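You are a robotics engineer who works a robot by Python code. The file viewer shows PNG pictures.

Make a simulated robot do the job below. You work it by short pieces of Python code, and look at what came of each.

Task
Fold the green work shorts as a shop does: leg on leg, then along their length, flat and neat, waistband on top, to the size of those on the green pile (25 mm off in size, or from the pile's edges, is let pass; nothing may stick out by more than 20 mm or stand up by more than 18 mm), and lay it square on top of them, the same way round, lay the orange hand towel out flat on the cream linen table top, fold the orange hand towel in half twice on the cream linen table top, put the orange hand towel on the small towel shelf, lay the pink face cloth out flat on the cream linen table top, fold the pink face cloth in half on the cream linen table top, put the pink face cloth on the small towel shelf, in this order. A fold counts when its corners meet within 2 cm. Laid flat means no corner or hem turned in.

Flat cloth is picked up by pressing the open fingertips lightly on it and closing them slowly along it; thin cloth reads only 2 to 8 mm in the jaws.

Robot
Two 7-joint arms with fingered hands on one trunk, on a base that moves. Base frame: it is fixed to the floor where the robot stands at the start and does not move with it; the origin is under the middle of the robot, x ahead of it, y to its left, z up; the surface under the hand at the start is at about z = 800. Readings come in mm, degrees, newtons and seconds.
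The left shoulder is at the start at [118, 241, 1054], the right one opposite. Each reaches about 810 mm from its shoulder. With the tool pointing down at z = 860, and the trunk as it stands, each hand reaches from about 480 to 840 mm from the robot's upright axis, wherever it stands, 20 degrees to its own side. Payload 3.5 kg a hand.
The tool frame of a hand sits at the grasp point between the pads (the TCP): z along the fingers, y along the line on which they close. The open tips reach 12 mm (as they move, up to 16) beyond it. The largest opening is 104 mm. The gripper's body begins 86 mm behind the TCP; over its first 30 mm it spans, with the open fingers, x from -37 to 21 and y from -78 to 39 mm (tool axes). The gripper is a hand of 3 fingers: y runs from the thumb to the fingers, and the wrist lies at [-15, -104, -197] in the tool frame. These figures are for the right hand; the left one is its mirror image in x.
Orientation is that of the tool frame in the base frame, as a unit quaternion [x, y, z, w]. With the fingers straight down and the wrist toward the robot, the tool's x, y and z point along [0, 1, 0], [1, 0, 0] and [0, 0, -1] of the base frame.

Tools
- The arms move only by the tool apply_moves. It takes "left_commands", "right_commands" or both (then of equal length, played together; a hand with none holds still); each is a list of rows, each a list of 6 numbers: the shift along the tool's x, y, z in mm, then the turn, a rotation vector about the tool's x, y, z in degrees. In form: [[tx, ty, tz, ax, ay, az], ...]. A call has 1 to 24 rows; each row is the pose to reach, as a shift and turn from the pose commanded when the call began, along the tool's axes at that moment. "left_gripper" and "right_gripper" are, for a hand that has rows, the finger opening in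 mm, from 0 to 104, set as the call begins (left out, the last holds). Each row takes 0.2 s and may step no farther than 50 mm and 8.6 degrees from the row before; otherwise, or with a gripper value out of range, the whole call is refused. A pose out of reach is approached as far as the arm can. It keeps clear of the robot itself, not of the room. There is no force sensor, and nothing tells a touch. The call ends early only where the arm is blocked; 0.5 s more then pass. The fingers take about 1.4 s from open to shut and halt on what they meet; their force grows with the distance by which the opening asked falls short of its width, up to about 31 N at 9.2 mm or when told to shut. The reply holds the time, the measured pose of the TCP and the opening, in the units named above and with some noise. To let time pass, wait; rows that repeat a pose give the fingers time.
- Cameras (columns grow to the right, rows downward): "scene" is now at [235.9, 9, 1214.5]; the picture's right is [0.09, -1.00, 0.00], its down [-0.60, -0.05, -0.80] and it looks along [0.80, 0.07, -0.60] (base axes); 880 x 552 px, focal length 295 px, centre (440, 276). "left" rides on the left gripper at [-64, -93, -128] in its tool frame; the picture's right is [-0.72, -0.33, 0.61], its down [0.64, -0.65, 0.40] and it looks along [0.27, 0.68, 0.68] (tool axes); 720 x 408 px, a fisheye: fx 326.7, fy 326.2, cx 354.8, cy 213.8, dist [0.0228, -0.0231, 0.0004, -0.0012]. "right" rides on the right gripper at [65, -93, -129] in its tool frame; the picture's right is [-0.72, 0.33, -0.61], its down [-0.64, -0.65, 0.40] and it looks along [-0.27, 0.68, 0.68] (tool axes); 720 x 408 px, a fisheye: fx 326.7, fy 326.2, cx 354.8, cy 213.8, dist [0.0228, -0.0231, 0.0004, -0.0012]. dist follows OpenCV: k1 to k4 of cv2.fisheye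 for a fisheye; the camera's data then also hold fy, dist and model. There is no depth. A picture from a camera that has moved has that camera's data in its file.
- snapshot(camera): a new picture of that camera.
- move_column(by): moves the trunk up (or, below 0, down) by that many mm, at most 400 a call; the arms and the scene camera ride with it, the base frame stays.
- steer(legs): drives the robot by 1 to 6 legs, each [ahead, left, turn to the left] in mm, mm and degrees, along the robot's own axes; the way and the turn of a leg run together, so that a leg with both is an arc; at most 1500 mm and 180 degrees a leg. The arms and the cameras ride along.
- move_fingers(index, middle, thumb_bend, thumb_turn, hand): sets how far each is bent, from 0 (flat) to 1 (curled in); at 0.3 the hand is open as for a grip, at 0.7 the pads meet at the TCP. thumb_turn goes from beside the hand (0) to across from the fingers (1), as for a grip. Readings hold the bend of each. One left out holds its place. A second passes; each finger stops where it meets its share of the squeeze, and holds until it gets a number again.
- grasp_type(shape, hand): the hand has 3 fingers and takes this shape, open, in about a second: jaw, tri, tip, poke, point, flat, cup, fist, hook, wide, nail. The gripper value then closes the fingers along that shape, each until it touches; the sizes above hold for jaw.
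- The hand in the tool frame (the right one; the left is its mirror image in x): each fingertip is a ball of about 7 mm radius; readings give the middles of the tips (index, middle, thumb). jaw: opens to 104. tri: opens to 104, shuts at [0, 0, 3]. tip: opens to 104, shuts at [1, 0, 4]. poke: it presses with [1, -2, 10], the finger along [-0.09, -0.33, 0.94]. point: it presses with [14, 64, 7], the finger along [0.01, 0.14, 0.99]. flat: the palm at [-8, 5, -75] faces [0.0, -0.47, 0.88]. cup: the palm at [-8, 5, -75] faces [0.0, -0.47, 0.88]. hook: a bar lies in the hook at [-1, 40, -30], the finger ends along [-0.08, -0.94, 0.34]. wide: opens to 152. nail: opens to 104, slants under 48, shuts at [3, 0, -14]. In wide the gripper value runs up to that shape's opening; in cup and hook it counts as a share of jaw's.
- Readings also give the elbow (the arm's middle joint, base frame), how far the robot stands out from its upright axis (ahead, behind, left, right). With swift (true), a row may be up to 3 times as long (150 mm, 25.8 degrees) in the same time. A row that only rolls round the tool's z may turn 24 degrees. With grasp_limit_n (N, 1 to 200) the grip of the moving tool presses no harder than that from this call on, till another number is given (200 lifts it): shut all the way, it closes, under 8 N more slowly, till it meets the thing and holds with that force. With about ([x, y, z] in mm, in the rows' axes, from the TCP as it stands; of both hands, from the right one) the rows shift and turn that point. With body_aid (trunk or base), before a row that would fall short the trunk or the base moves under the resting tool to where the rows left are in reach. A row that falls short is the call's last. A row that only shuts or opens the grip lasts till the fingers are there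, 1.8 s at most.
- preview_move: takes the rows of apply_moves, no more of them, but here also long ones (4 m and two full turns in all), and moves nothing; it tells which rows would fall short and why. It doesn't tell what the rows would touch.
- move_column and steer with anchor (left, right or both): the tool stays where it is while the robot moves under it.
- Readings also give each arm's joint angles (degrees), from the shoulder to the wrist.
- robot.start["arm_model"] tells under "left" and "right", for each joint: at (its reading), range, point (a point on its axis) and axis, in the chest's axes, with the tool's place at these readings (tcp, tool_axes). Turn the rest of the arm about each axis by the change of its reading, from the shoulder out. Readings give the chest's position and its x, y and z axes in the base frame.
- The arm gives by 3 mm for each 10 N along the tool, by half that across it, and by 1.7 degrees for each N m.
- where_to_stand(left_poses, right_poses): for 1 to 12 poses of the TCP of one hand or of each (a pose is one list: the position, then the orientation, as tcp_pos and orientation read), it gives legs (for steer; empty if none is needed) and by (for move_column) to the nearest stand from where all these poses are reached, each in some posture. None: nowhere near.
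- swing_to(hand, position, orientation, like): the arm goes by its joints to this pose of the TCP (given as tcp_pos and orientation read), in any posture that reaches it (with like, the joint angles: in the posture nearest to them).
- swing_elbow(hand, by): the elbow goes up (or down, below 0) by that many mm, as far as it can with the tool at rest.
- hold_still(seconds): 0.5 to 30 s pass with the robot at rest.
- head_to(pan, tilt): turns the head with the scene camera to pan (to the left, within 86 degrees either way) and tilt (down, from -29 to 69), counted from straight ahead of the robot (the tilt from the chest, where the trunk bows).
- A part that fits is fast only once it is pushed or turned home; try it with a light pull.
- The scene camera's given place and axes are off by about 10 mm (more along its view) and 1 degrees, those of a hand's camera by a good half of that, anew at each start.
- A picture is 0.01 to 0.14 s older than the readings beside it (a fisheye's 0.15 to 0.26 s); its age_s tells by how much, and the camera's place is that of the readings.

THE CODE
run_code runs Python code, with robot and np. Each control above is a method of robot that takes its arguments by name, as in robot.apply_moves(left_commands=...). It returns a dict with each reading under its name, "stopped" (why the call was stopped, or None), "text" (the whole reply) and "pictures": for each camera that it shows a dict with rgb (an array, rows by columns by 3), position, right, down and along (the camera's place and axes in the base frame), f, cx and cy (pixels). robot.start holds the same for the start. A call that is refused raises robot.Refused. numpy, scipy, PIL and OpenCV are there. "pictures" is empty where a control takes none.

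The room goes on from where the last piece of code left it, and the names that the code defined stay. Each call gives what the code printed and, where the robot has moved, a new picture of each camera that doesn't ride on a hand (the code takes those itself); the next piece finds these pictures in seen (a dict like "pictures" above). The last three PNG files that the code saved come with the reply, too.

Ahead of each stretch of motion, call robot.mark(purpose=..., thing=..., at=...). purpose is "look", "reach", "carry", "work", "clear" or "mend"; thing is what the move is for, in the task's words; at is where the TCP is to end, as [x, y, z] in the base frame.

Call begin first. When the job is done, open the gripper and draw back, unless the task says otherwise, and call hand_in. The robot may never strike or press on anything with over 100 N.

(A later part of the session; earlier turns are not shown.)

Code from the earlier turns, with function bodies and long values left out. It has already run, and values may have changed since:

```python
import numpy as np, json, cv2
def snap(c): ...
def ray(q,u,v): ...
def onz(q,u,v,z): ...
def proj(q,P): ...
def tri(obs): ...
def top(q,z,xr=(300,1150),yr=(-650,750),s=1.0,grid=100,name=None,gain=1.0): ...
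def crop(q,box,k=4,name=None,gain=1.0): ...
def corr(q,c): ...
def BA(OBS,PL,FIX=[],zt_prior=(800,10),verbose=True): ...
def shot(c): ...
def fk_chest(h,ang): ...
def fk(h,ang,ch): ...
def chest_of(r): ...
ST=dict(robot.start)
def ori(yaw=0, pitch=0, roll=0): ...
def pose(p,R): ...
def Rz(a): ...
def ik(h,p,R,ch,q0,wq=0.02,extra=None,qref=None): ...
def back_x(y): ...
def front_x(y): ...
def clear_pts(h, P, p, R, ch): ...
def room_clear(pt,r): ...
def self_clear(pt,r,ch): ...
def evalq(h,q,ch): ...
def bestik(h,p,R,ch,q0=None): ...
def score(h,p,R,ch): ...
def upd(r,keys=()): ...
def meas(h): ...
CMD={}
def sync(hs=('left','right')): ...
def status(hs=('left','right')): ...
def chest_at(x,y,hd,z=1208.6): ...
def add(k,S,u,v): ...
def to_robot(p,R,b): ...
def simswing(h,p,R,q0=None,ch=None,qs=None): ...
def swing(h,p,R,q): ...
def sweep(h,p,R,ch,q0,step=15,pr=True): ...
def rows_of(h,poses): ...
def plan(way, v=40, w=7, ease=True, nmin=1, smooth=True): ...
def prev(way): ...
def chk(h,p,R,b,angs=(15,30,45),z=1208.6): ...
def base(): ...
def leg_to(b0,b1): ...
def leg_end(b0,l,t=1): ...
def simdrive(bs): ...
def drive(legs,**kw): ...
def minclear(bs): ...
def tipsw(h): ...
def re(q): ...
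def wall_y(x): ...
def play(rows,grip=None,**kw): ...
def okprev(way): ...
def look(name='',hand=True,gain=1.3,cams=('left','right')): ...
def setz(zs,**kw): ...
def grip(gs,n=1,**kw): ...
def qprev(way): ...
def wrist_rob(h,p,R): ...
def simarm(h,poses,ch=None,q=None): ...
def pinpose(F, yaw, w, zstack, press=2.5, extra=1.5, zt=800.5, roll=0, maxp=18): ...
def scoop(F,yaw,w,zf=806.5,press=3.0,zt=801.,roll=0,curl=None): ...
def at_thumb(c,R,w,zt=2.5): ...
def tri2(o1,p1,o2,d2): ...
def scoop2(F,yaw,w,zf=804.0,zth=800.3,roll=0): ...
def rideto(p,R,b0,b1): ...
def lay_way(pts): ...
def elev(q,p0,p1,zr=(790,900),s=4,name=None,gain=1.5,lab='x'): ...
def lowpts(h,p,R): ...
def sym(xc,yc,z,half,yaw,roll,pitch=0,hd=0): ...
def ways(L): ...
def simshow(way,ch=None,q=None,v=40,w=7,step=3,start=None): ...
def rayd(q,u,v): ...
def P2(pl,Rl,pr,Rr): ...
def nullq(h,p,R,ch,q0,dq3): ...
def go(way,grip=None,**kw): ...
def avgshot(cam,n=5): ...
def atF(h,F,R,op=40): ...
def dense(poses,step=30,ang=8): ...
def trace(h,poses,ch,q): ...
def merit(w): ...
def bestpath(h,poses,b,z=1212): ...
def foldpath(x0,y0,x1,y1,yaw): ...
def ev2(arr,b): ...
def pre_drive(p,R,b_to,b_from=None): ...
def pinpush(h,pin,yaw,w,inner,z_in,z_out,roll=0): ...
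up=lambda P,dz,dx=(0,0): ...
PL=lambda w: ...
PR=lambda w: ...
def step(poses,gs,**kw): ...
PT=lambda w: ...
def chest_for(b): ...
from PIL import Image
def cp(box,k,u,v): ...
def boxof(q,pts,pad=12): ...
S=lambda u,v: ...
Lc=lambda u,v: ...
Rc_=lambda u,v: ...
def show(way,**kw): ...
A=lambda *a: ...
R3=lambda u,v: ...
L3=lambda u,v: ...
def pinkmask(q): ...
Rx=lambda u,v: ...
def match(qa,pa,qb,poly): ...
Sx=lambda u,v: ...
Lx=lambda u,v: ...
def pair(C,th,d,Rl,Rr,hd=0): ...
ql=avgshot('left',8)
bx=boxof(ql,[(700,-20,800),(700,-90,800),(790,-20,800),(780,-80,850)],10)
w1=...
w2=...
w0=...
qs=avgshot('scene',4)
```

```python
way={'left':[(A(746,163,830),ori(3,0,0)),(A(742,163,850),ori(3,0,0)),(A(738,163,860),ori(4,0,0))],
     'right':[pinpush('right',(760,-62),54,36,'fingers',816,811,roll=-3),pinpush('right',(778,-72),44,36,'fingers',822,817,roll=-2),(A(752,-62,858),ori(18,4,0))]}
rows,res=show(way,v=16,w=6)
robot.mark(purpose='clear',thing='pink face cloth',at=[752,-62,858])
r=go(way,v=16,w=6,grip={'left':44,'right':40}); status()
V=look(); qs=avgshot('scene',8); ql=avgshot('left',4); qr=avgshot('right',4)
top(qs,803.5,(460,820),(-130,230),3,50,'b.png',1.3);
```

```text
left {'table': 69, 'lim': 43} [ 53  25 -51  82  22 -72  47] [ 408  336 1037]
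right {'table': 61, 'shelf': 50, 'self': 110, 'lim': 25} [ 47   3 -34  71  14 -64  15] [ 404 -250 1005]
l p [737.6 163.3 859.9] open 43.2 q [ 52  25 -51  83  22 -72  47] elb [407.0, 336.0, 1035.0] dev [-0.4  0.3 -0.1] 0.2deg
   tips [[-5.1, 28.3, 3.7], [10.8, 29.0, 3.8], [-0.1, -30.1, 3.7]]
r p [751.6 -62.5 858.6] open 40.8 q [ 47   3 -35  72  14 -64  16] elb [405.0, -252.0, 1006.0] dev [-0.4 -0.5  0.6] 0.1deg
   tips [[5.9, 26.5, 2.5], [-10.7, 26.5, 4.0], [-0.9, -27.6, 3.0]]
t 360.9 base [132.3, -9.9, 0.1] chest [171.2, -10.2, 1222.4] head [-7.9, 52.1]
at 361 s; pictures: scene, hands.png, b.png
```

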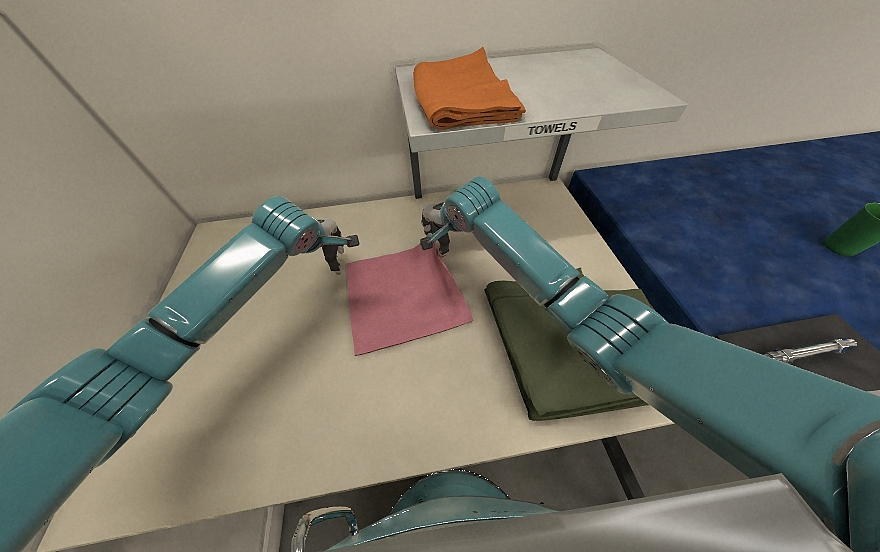

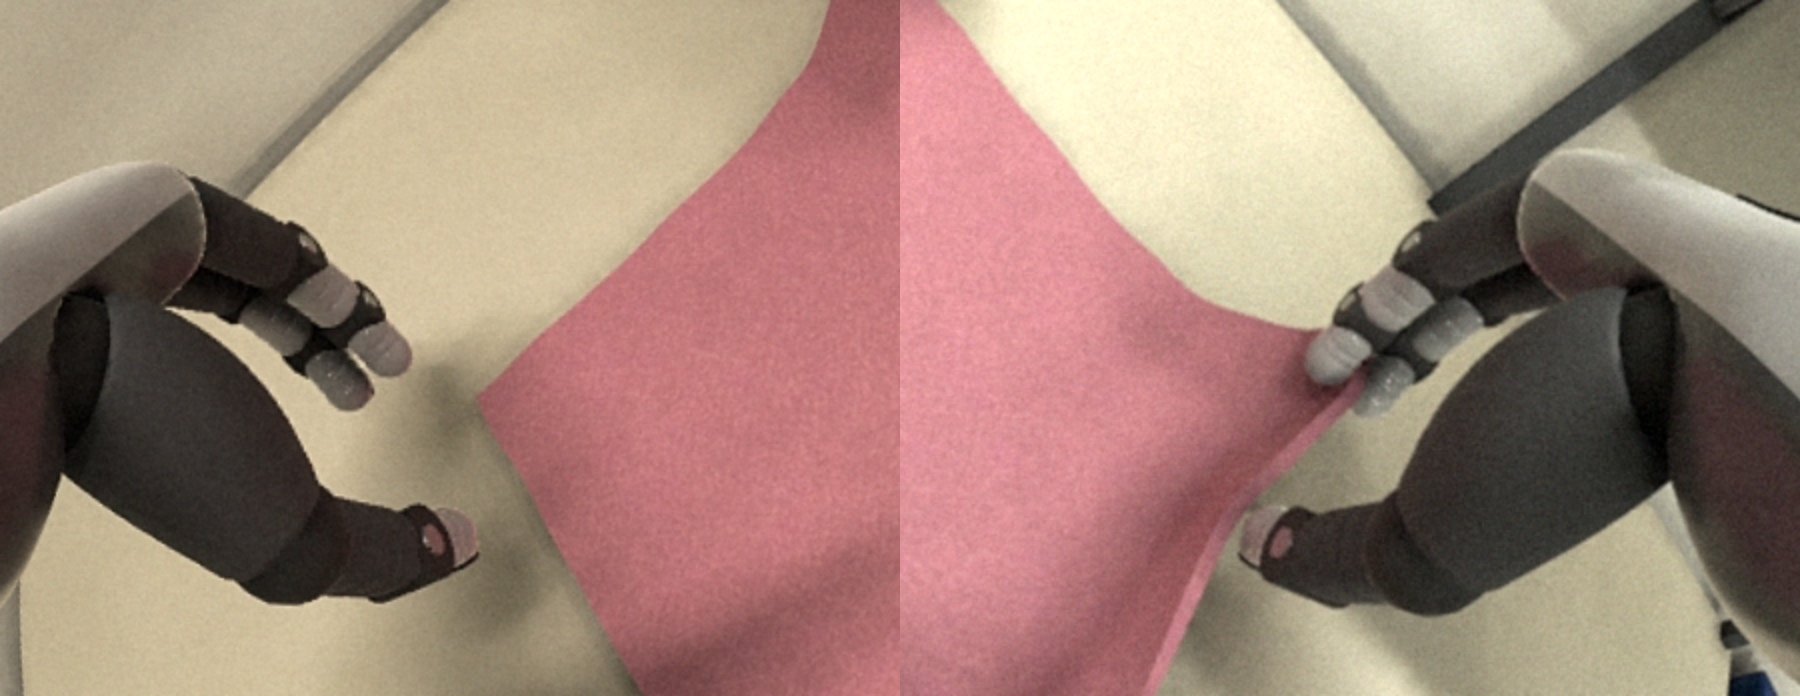

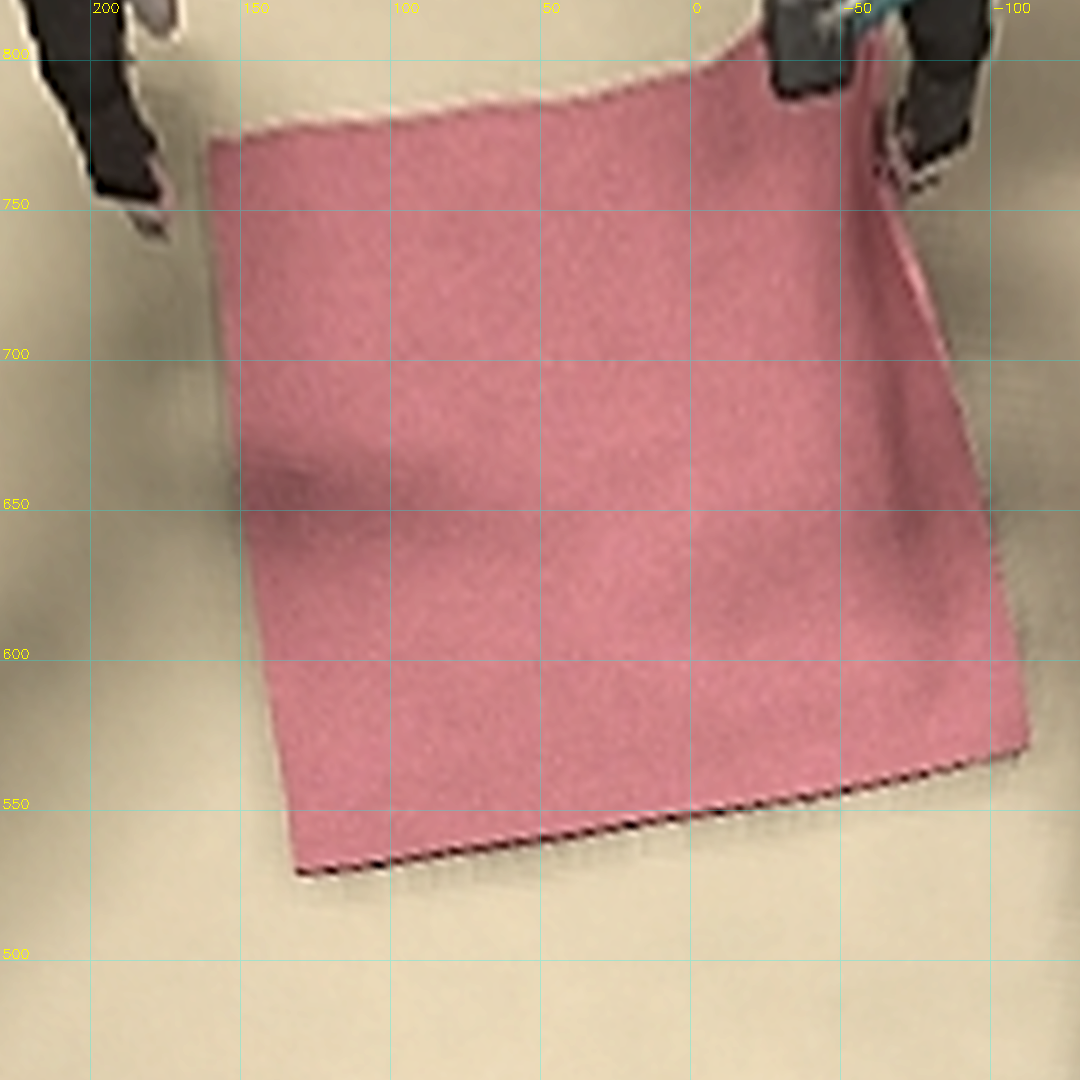

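```python
print({k:v for k,v in ST.items() if k.startswith('right') })
crop(qr,(290,160,400,290),8,'c.png',1.6)
bx=boxof(ql,[(740,-20,830),(740,-90,830),(810,-20,830),(800,-80,890)],10); print(bx)
Image.fromarray(np.clip(ql['rgb']*1.4,0,255).astype(np.uint8)).resize((1080,612)).save('a.png')
```

```text
{'right_tcp_pos': [751.6, -62.5, 858.6], 'right_orientation': [0.587, 0.809, 0.028, 0.02], 'right_opening': 40.8, 'right_shape': 'jaw', 'right_bend': [0.55, 0.55, 0.54, 1.0], 'right_fingertips': [[5.9, 26.5, 2.5], [-10.7, 26.5, 4.0], [-0.9, -27.6, 3.0]], 'right_joint angles': [47.2, 3.4, -35.0, 71.6, 14.4, -64.5, 15.8], 'right_elbow': [405.0, -252.0, 1006.0], "right joints allow a turn about the tool's z of": [80.0, -60.0], 'right hand out of reach, approached as far as the arm can': 'row 1 (row 1: joint 4 at its end (1 is at the shoulder); short by 13.0 mm and 0.0 degrees)'}
(536, -68, 685, 105)
at 361 s; pictures: c.png, a.png
```

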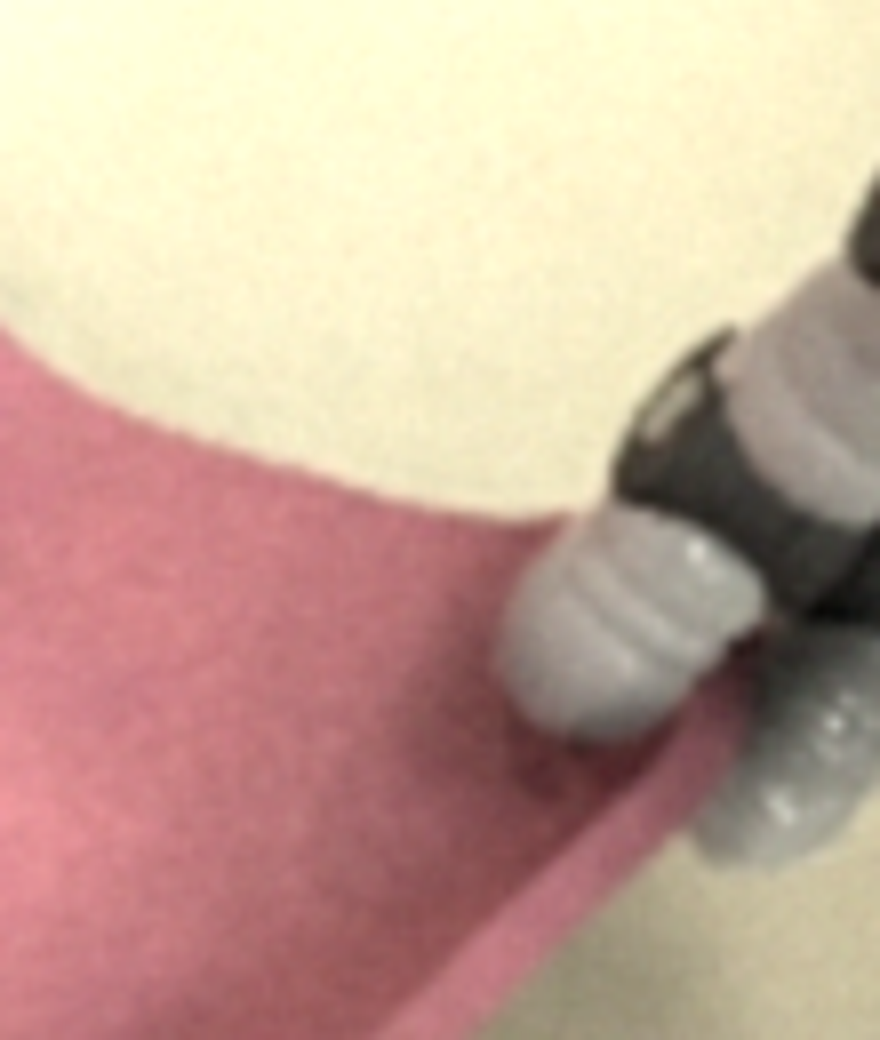

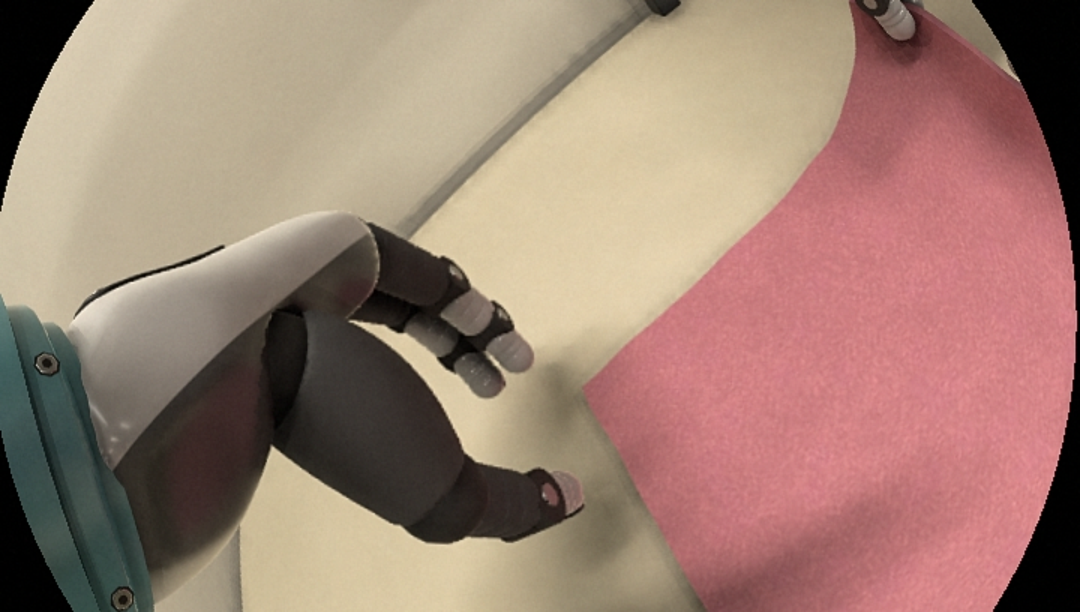

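```python
way={'right':[atF('right',(790,-68,826),ori(42,6,0),40)]}
rows,res=show(way,v=16,w=6)
robot.mark(purpose='mend',thing='pink face cloth',at=[770,-86,826])
r=go(way,v=16,w=6)
r=upd(robot.move_fingers(index=0.40,middle=0.63,hand='right')); status(); print(ST['right_bend'],np.round(tipsw('right'),1))
V=look()
```

```text
right {'table': 74, 'shelf': 48, 'self': 112, 'lim': 27} [ 52   8 -36  55  46 -52 -24] [ 423 -276 1027]
l p [737.6 163.2 859.9] open 43.2 q [ 52  25 -51  83  22 -72  47] elb [407.0, 336.0, 1035.0] dev [-0.4  0.2 -0.1] 0.2deg
   tips [[-5.1, 28.3, 3.7], [10.8, 29.0, 3.8], [-0.1, -30.1, 3.7]]
r p [767.  -84.5 827.4] open 58.8 q [ 52   8 -35  56  45 -52 -24] elb [422.0, -276.0, 1026.0] dev [-0.9  0.1  0.5] 0.2deg
   tips [[5.9, 45.6, 4.3], [-10.7, 16.3, 4.3], [-0.9, -27.6, 3.0]]
t 363.7 base [132.3, -9.9, 0.1] chest [171.1, -10.3, 1222.4] head [-7.9, 52.1]
[0.41, 0.63, 0.54, 1.0] [[ 797.2  -49.5  827.8]
 [ 786.5  -81.3  824.8]
 [ 747.4 -103.3  821.6]]
at 364 s; pictures: scene, hands.png
```

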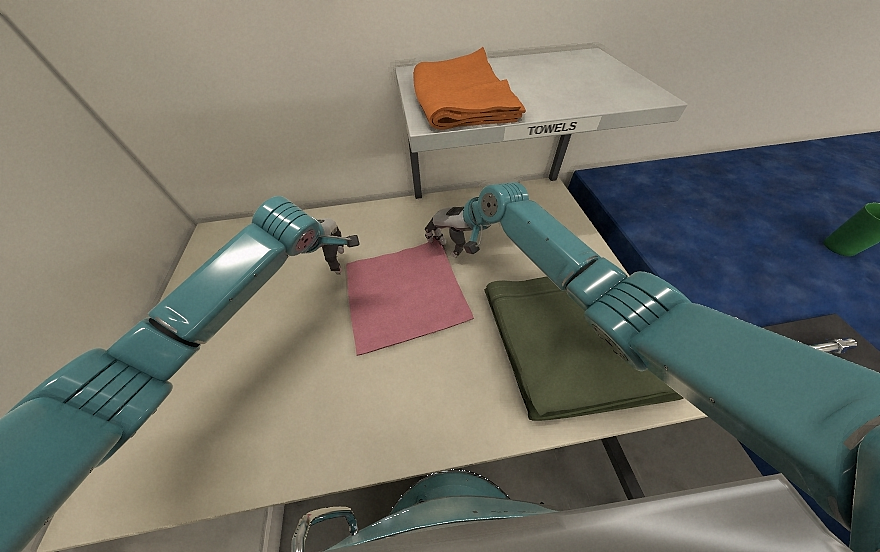

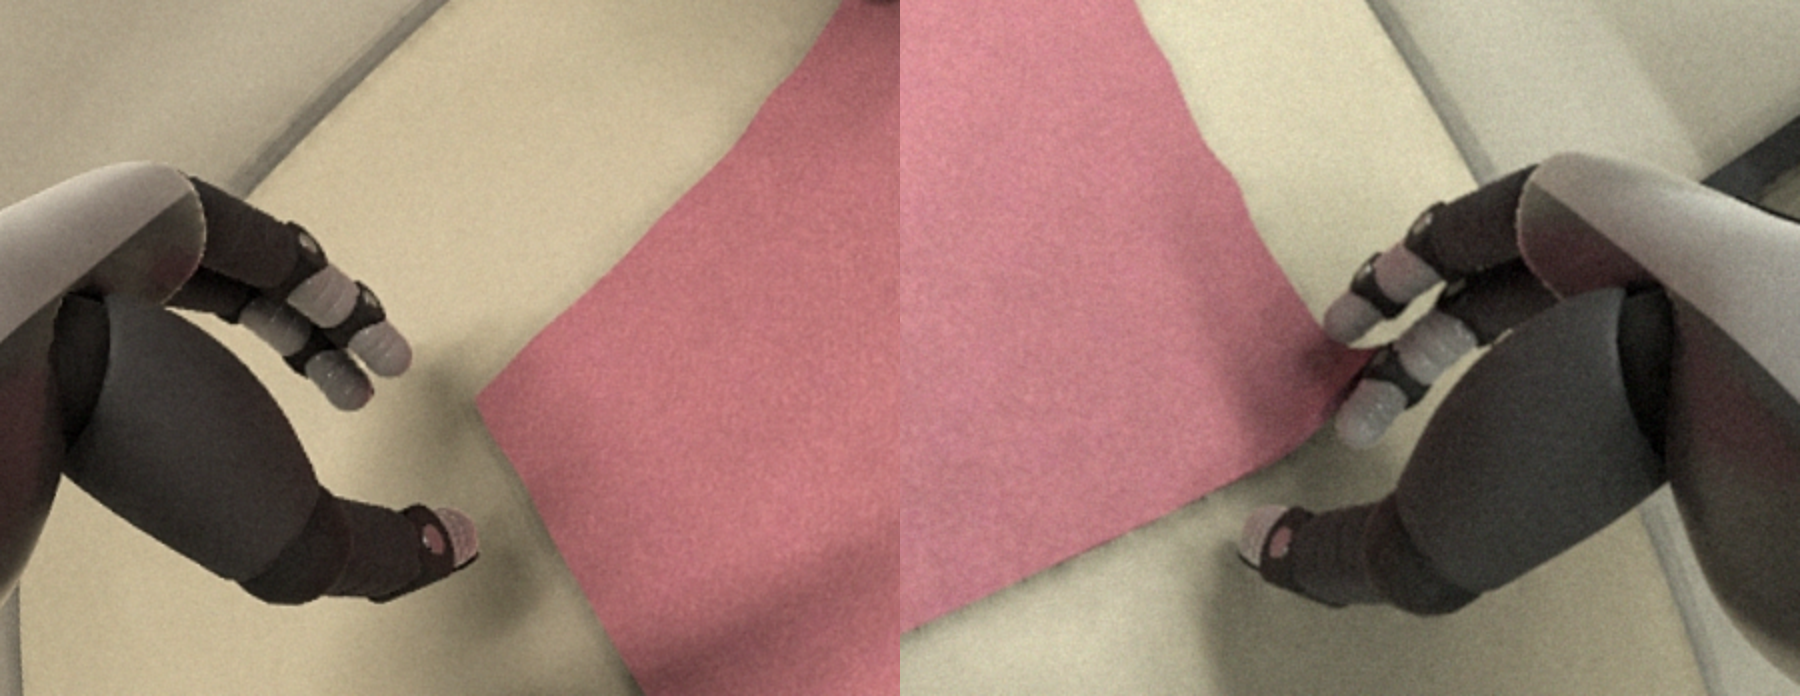

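```python
p,R=CMD['right']
way={'right':[(p+A(4,-26,0),R),(p+A(10,-28,22),ori(32,8,0))]}
rows,res=show(way,v=14,w=6)
robot.mark(purpose='clear',thing='pink face cloth',at=[778,-112,848])
r=go(way,v=14,w=6); status()
V=look(); qs=avgshot('scene',8); ql=avgshot('left',4); qr=avgshot('right',4)
top(qs,803.5,(490,850),(-150,210),3,50,'b.png',1.3);
```

```text
right {'table': 74, 'shelf': 42, 'lim': 31} [ 50  11 -33  64  37 -53 -10] [ 413 -294 1019]
l p [737.6 163.2 859.9] open 43.2 q [ 52  25 -51  83  22 -72  47] elb [407.0, 336.0, 1035.0] dev [-0.4  0.2 -0.1] 0.2deg
   tips [[-5.1, 28.3, 3.7], [10.8, 29.0, 3.8], [-0.1, -30.1, 3.7]]
r p [ 777.  -112.4  849.6] open 59.5 q [ 50  11 -33  64  37 -53 -10] elb [413.0, -293.0, 1018.0] dev [-0.9  0.2  0.7] 0.1deg
   tips [[5.9, 46.1, 4.3], [-10.7, 16.3, 4.3], [-0.9, -27.6, 3.0]]
t 365.4 base [132.3, -9.9, 0.1] chest [171.2, -10.3, 1222.4] head [-7.9, 52.1]
at 365 s; pictures: scene, hands.png, b.png
```

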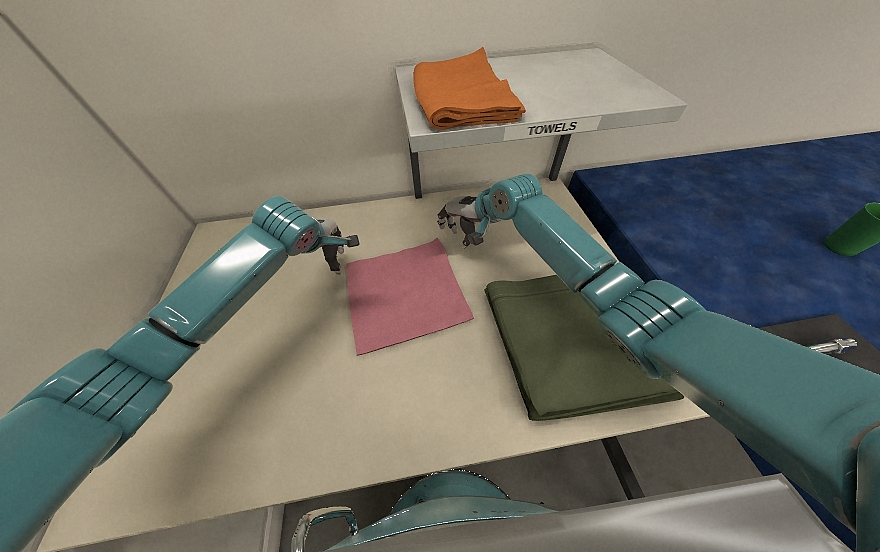

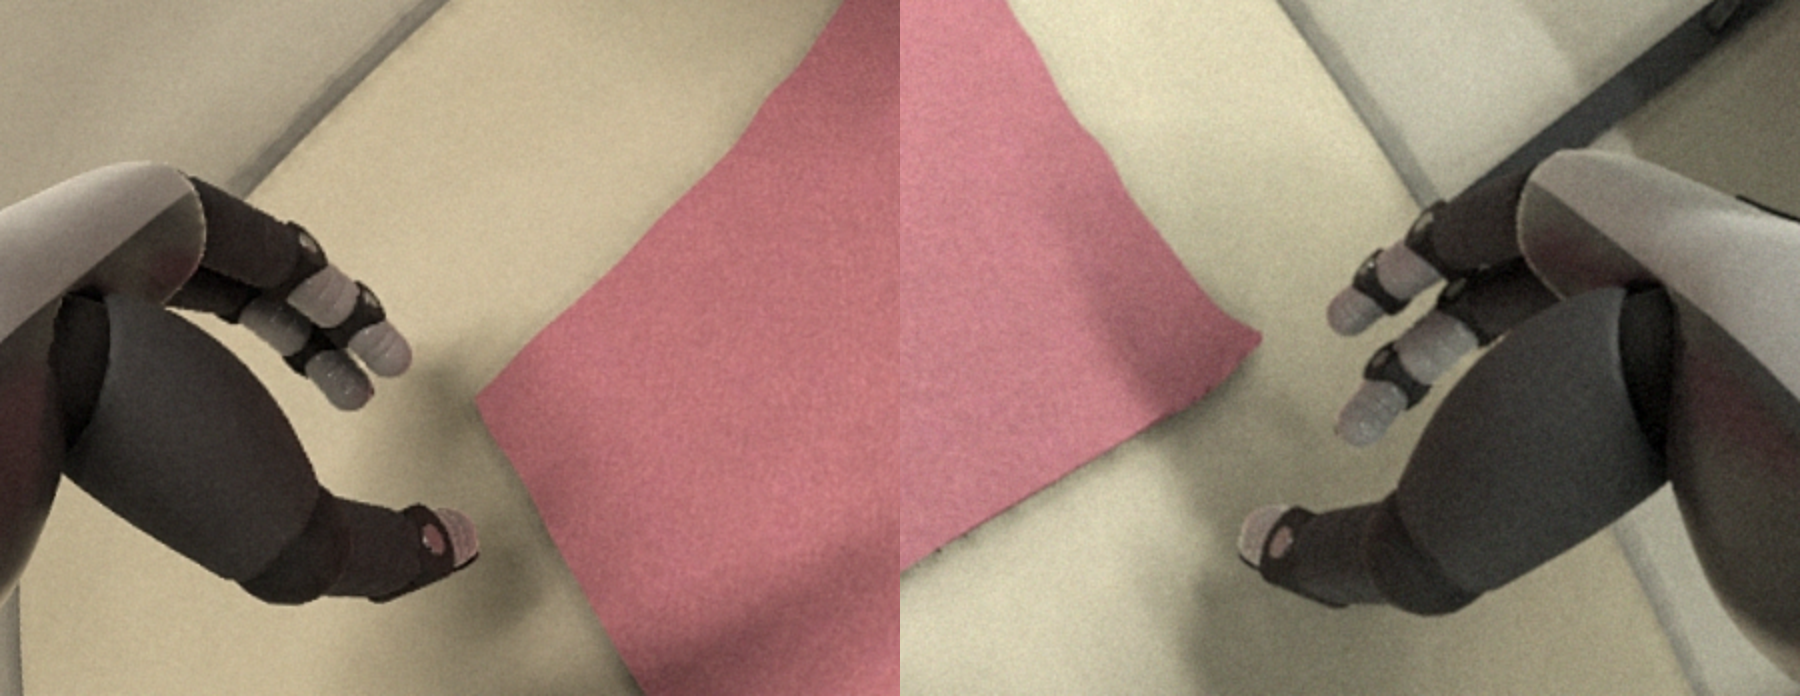

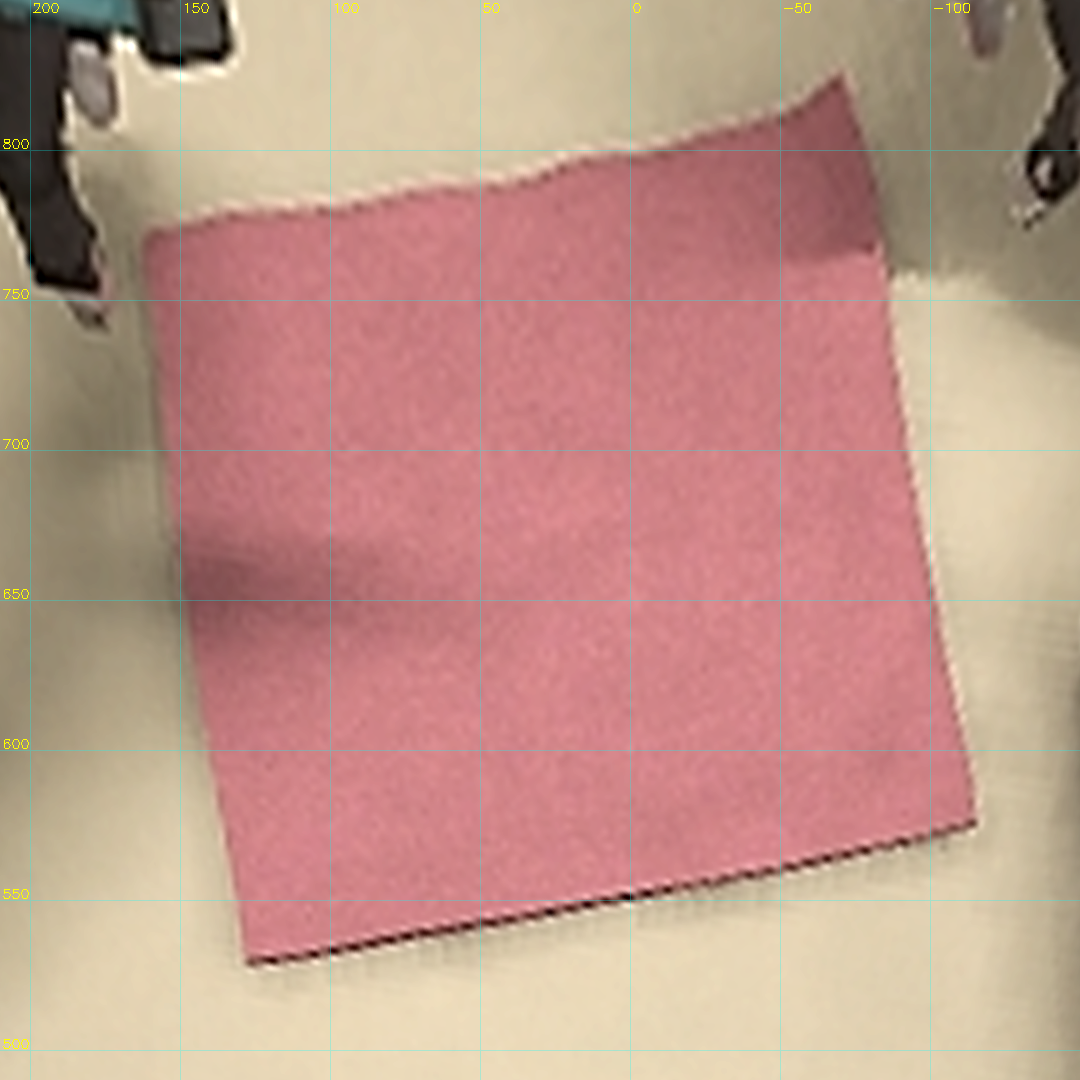

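```python
def outline(q,box=None):
    m=pinkmask(q).astype(np.uint8); m=cv2.morphologyEx(m,cv2.MORPH_OPEN,np.ones((2,2),np.uint8))
    cs,_=cv2.findContours(m,cv2.RETR_EXTERNAL,cv2.CHAIN_APPROX_NONE); return max(cs,key=len)[:,0,:].astype(float)
crop(qr,(230,130,350,250),8,'c.png',1.5); crop(qs,(420,228,456,264),24,'b.png',1.5)
print(proj(qr,A(812,-72,810)),proj(qs,A(812,-72,810)))
```

```text
(array(324.96711976), array(233.36336392)) (array(438.22807824), array(238.78476081))
at 365 s; pictures: c.png, b.png
```

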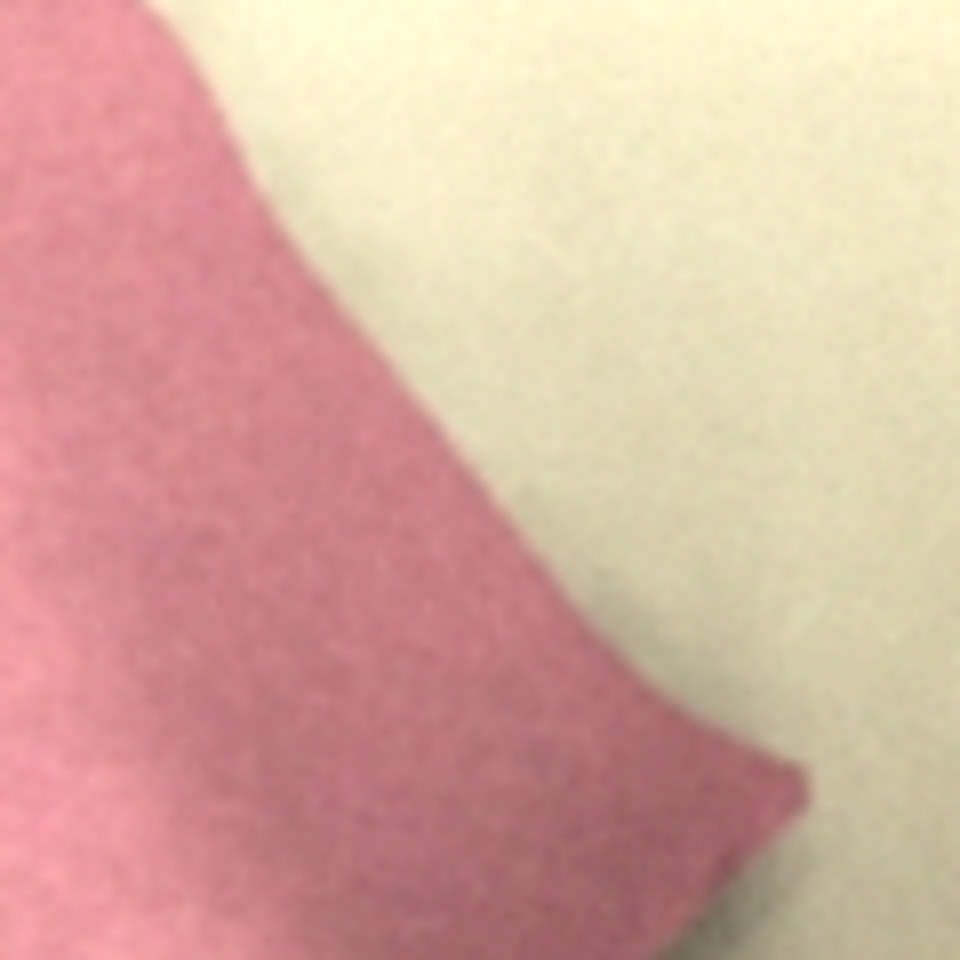

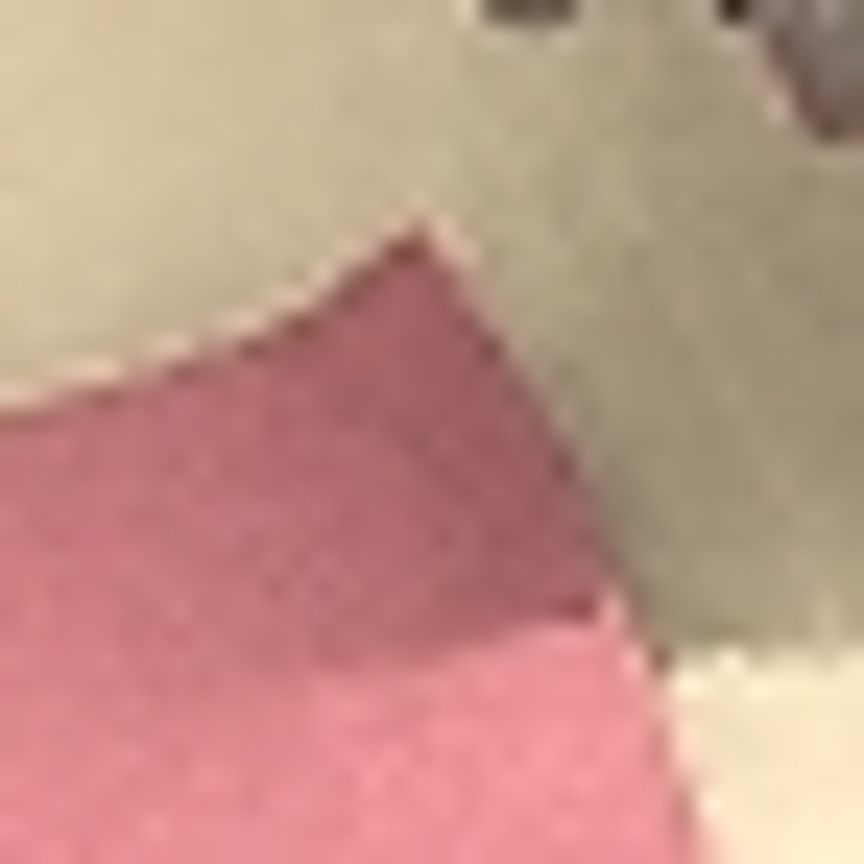

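```python
print(tri([(qr,*cp((230,130),8,805,770)),(qs,*cp((420,228),24,420,220))]))
top(qr,803.5,(740,850),(-110,0),8,10,'c.png',1.5);
top(ql,803.5,(700,810),(90,200),8,10,'a.png',1.5);
```

```text
(array([814.63621579, -69.35672295, 815.29546568]), [np.float64(0.10035890308861611), np.float64(0.10035890308877964)])
at 365 s; pictures: c.png, a.png
```

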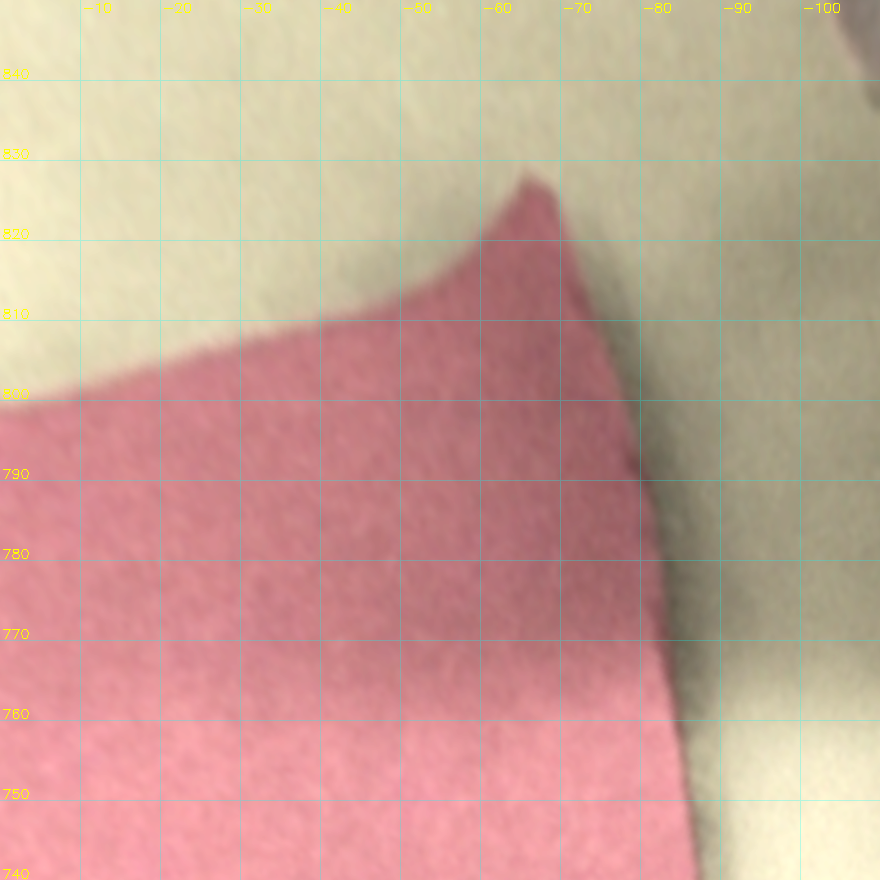

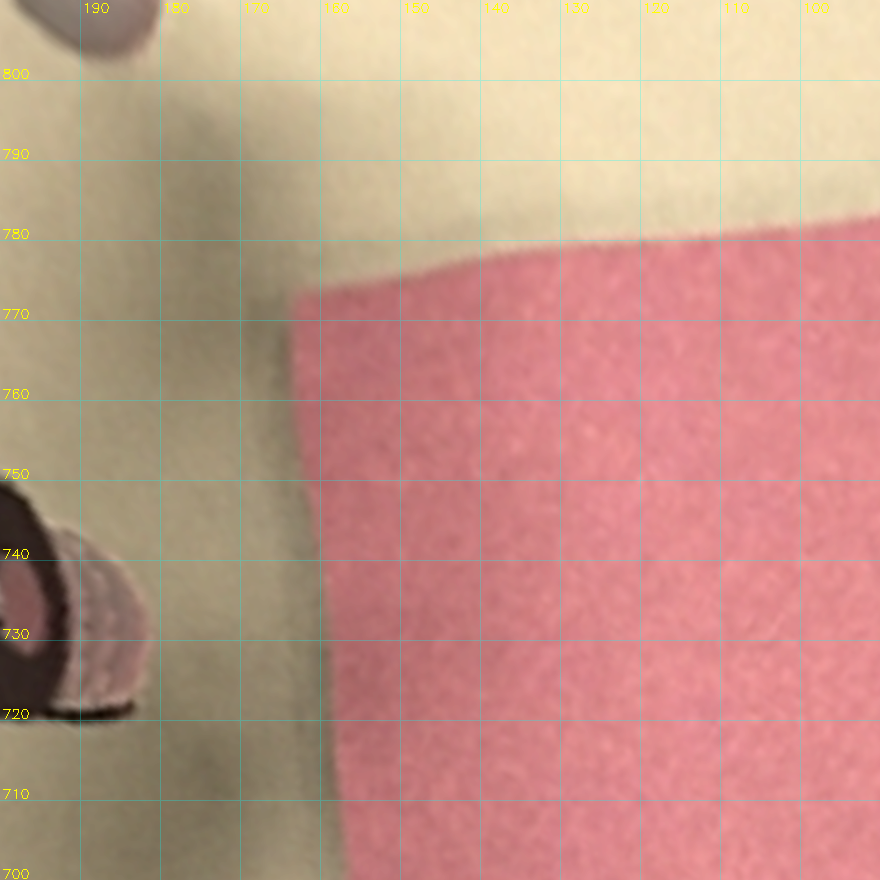

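```python
FL=A(772.5,163.5); FR=A(817,-73); NLc=A(528,128.5); NRc=A(574,-115.5)
print([round(float(np.linalg.norm(a-b)),1) for a,b in ((FL,FR),(NLc,NRc),(FL,NLc),(FR,NRc))])
hd=10.0; ex=A(np.cos(np.radians(hd)),np.sin(np.radians(hd))); ey=A(-ex[1],ex[0])
pl=FL-ey*22-ex*25; pr=FR+ey*22-ex*25
print(pl,pr)
way={'left':[(A(*pl,850),ori(hd,0,0))]*3+[(A(*pl,812),ori(hd,0,0)),(A(*(pl-ex*105),900),ori(hd,0,0)),(A(*(pl-ex*215),825),ori(hd,0,0))],
     'right':[atF('right',(806,-60,835),ori(14,10,0),44),atF('right',(807,-60,810.5),ori(14,2,0),44),(A(*pr,840),ori(hd,0,0)),(A(*pr,812),ori(hd,0,0)),(A(*(pr-ex*105),900),ori(hd,0,0)),(A(*(pr-ex*215),825),ori(hd,0,0))]}
for n in (2,4,5,6):
    rows,res=show({h:way[h][:n] for h in way},v=20,w=6)
```

```text
[240.7, 248.3, 247.0, 246.7]
[751.70006608 137.49302499] [788.55954627 -55.67543388]
left {'table': 100, 'lim': 40} [ 54  18 -52  75  16 -73  53] [ 421  299 1035]
right {'table': 62, 'shelf': 45, 'self': 101, 'lim': 20} [ 51  -2 -33  52  11 -54  16] [ 420 -224 1024]
left {'table': 62, 'lim': 39} [ 52  16 -53  69  14 -67  54] [ 415  291 1025]
right {'table': 62, 'shelf': 27, 'self': 94, 'lim': 16} [ 57  -7 -33  41   9 -52  20] [ 435 -201 1047]
left {'table': 62, 'lim': 19} [ 47  25 -52 108  14 -95  61] [ 389  335 1016]
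right {'table': 62, 'shelf': 26, 'self': 94, 'lim': 16} [ 40   4 -33  94   7 -86  25] [ 379 -258  983]
left {'table': 62, 'lim': 16} [ 32  28 -62 120   0 -96  73] [323 349 975]
right {'table': 62, 'shelf': 27, 'self': 94, 'lim': 16} [ 19  13 -37 113   0 -82  31] [ 278 -303  935]
at 365 s; pictures: none, as the robot has not moved
```

```python
robot.mark(purpose='work',thing='pink face cloth',at=[779,-66,813])
way={'left':[(A(*pl,853),ori(hd,0,0))],'right':[atF('right',(803,-62,838),ori(14,10,0),44)]}
r=go(way,grip={'right':44,'left':44},v=18,w=6)
pp=pinpush('right',(808,-60),14,44,'fingers',810.3,812)
r=go({'right':[pp]},v=10,w=4); print(np.round(tipsw('right'),1))
robot.mark(purpose='clear',thing='pink face cloth',at=[785,-56,836])
r=go({'right':[(pp[0]+A(0,0,14),pp[1]),(A(786,-56,838),ori(hd,8,0))]},v=12,w=5); status()
qs=avgshot('scene',8); ql=avgshot('left',4); qr=avgshot('right',4)
top(qs,803.5,(490,850),(-150,210),3,50,'b.png',1.3);
top(qr,803.5,(740,850),(-110,0),8,10,'c.png',1.5);
top(ql,803.5,(700,810),(90,200),8,10,'a.png',1.5);
```

```text
[[805.2 -50.7 811.9]
 [809.5 -67.7 811.9]
 [749.1 -71.  812.6]]
l p [751.1 137.8 853.7] open 43.2 q [ 55  18 -53  75  17 -74  54] elb [422.0, 302.0, 1038.0] dev [-0.6  0.3  0.7] 0.2deg
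   tips [[-5.1, 28.3, 3.7], [10.8, 29.0, 3.8], [-0.1, -30.1, 3.7]]
r p [784.8 -56.1 838.6] open 45.0 q [ 50   0 -37  59   6 -55  26] elb [415.0, -231.0, 1017.0] dev [-1.2 -0.1  0.6] 0.5deg
   tips [[6.6, 29.2, 3.5], [-10.9, 29.2, 3.5], [0.6, -30.1, 3.2]]
t 369.6 base [132.3, -9.9, 0.1] chest [171.2, -10.3, 1222.2] head [-7.9, 52.1]
at 370 s; pictures: scene, b.png, c.png, a.png
```

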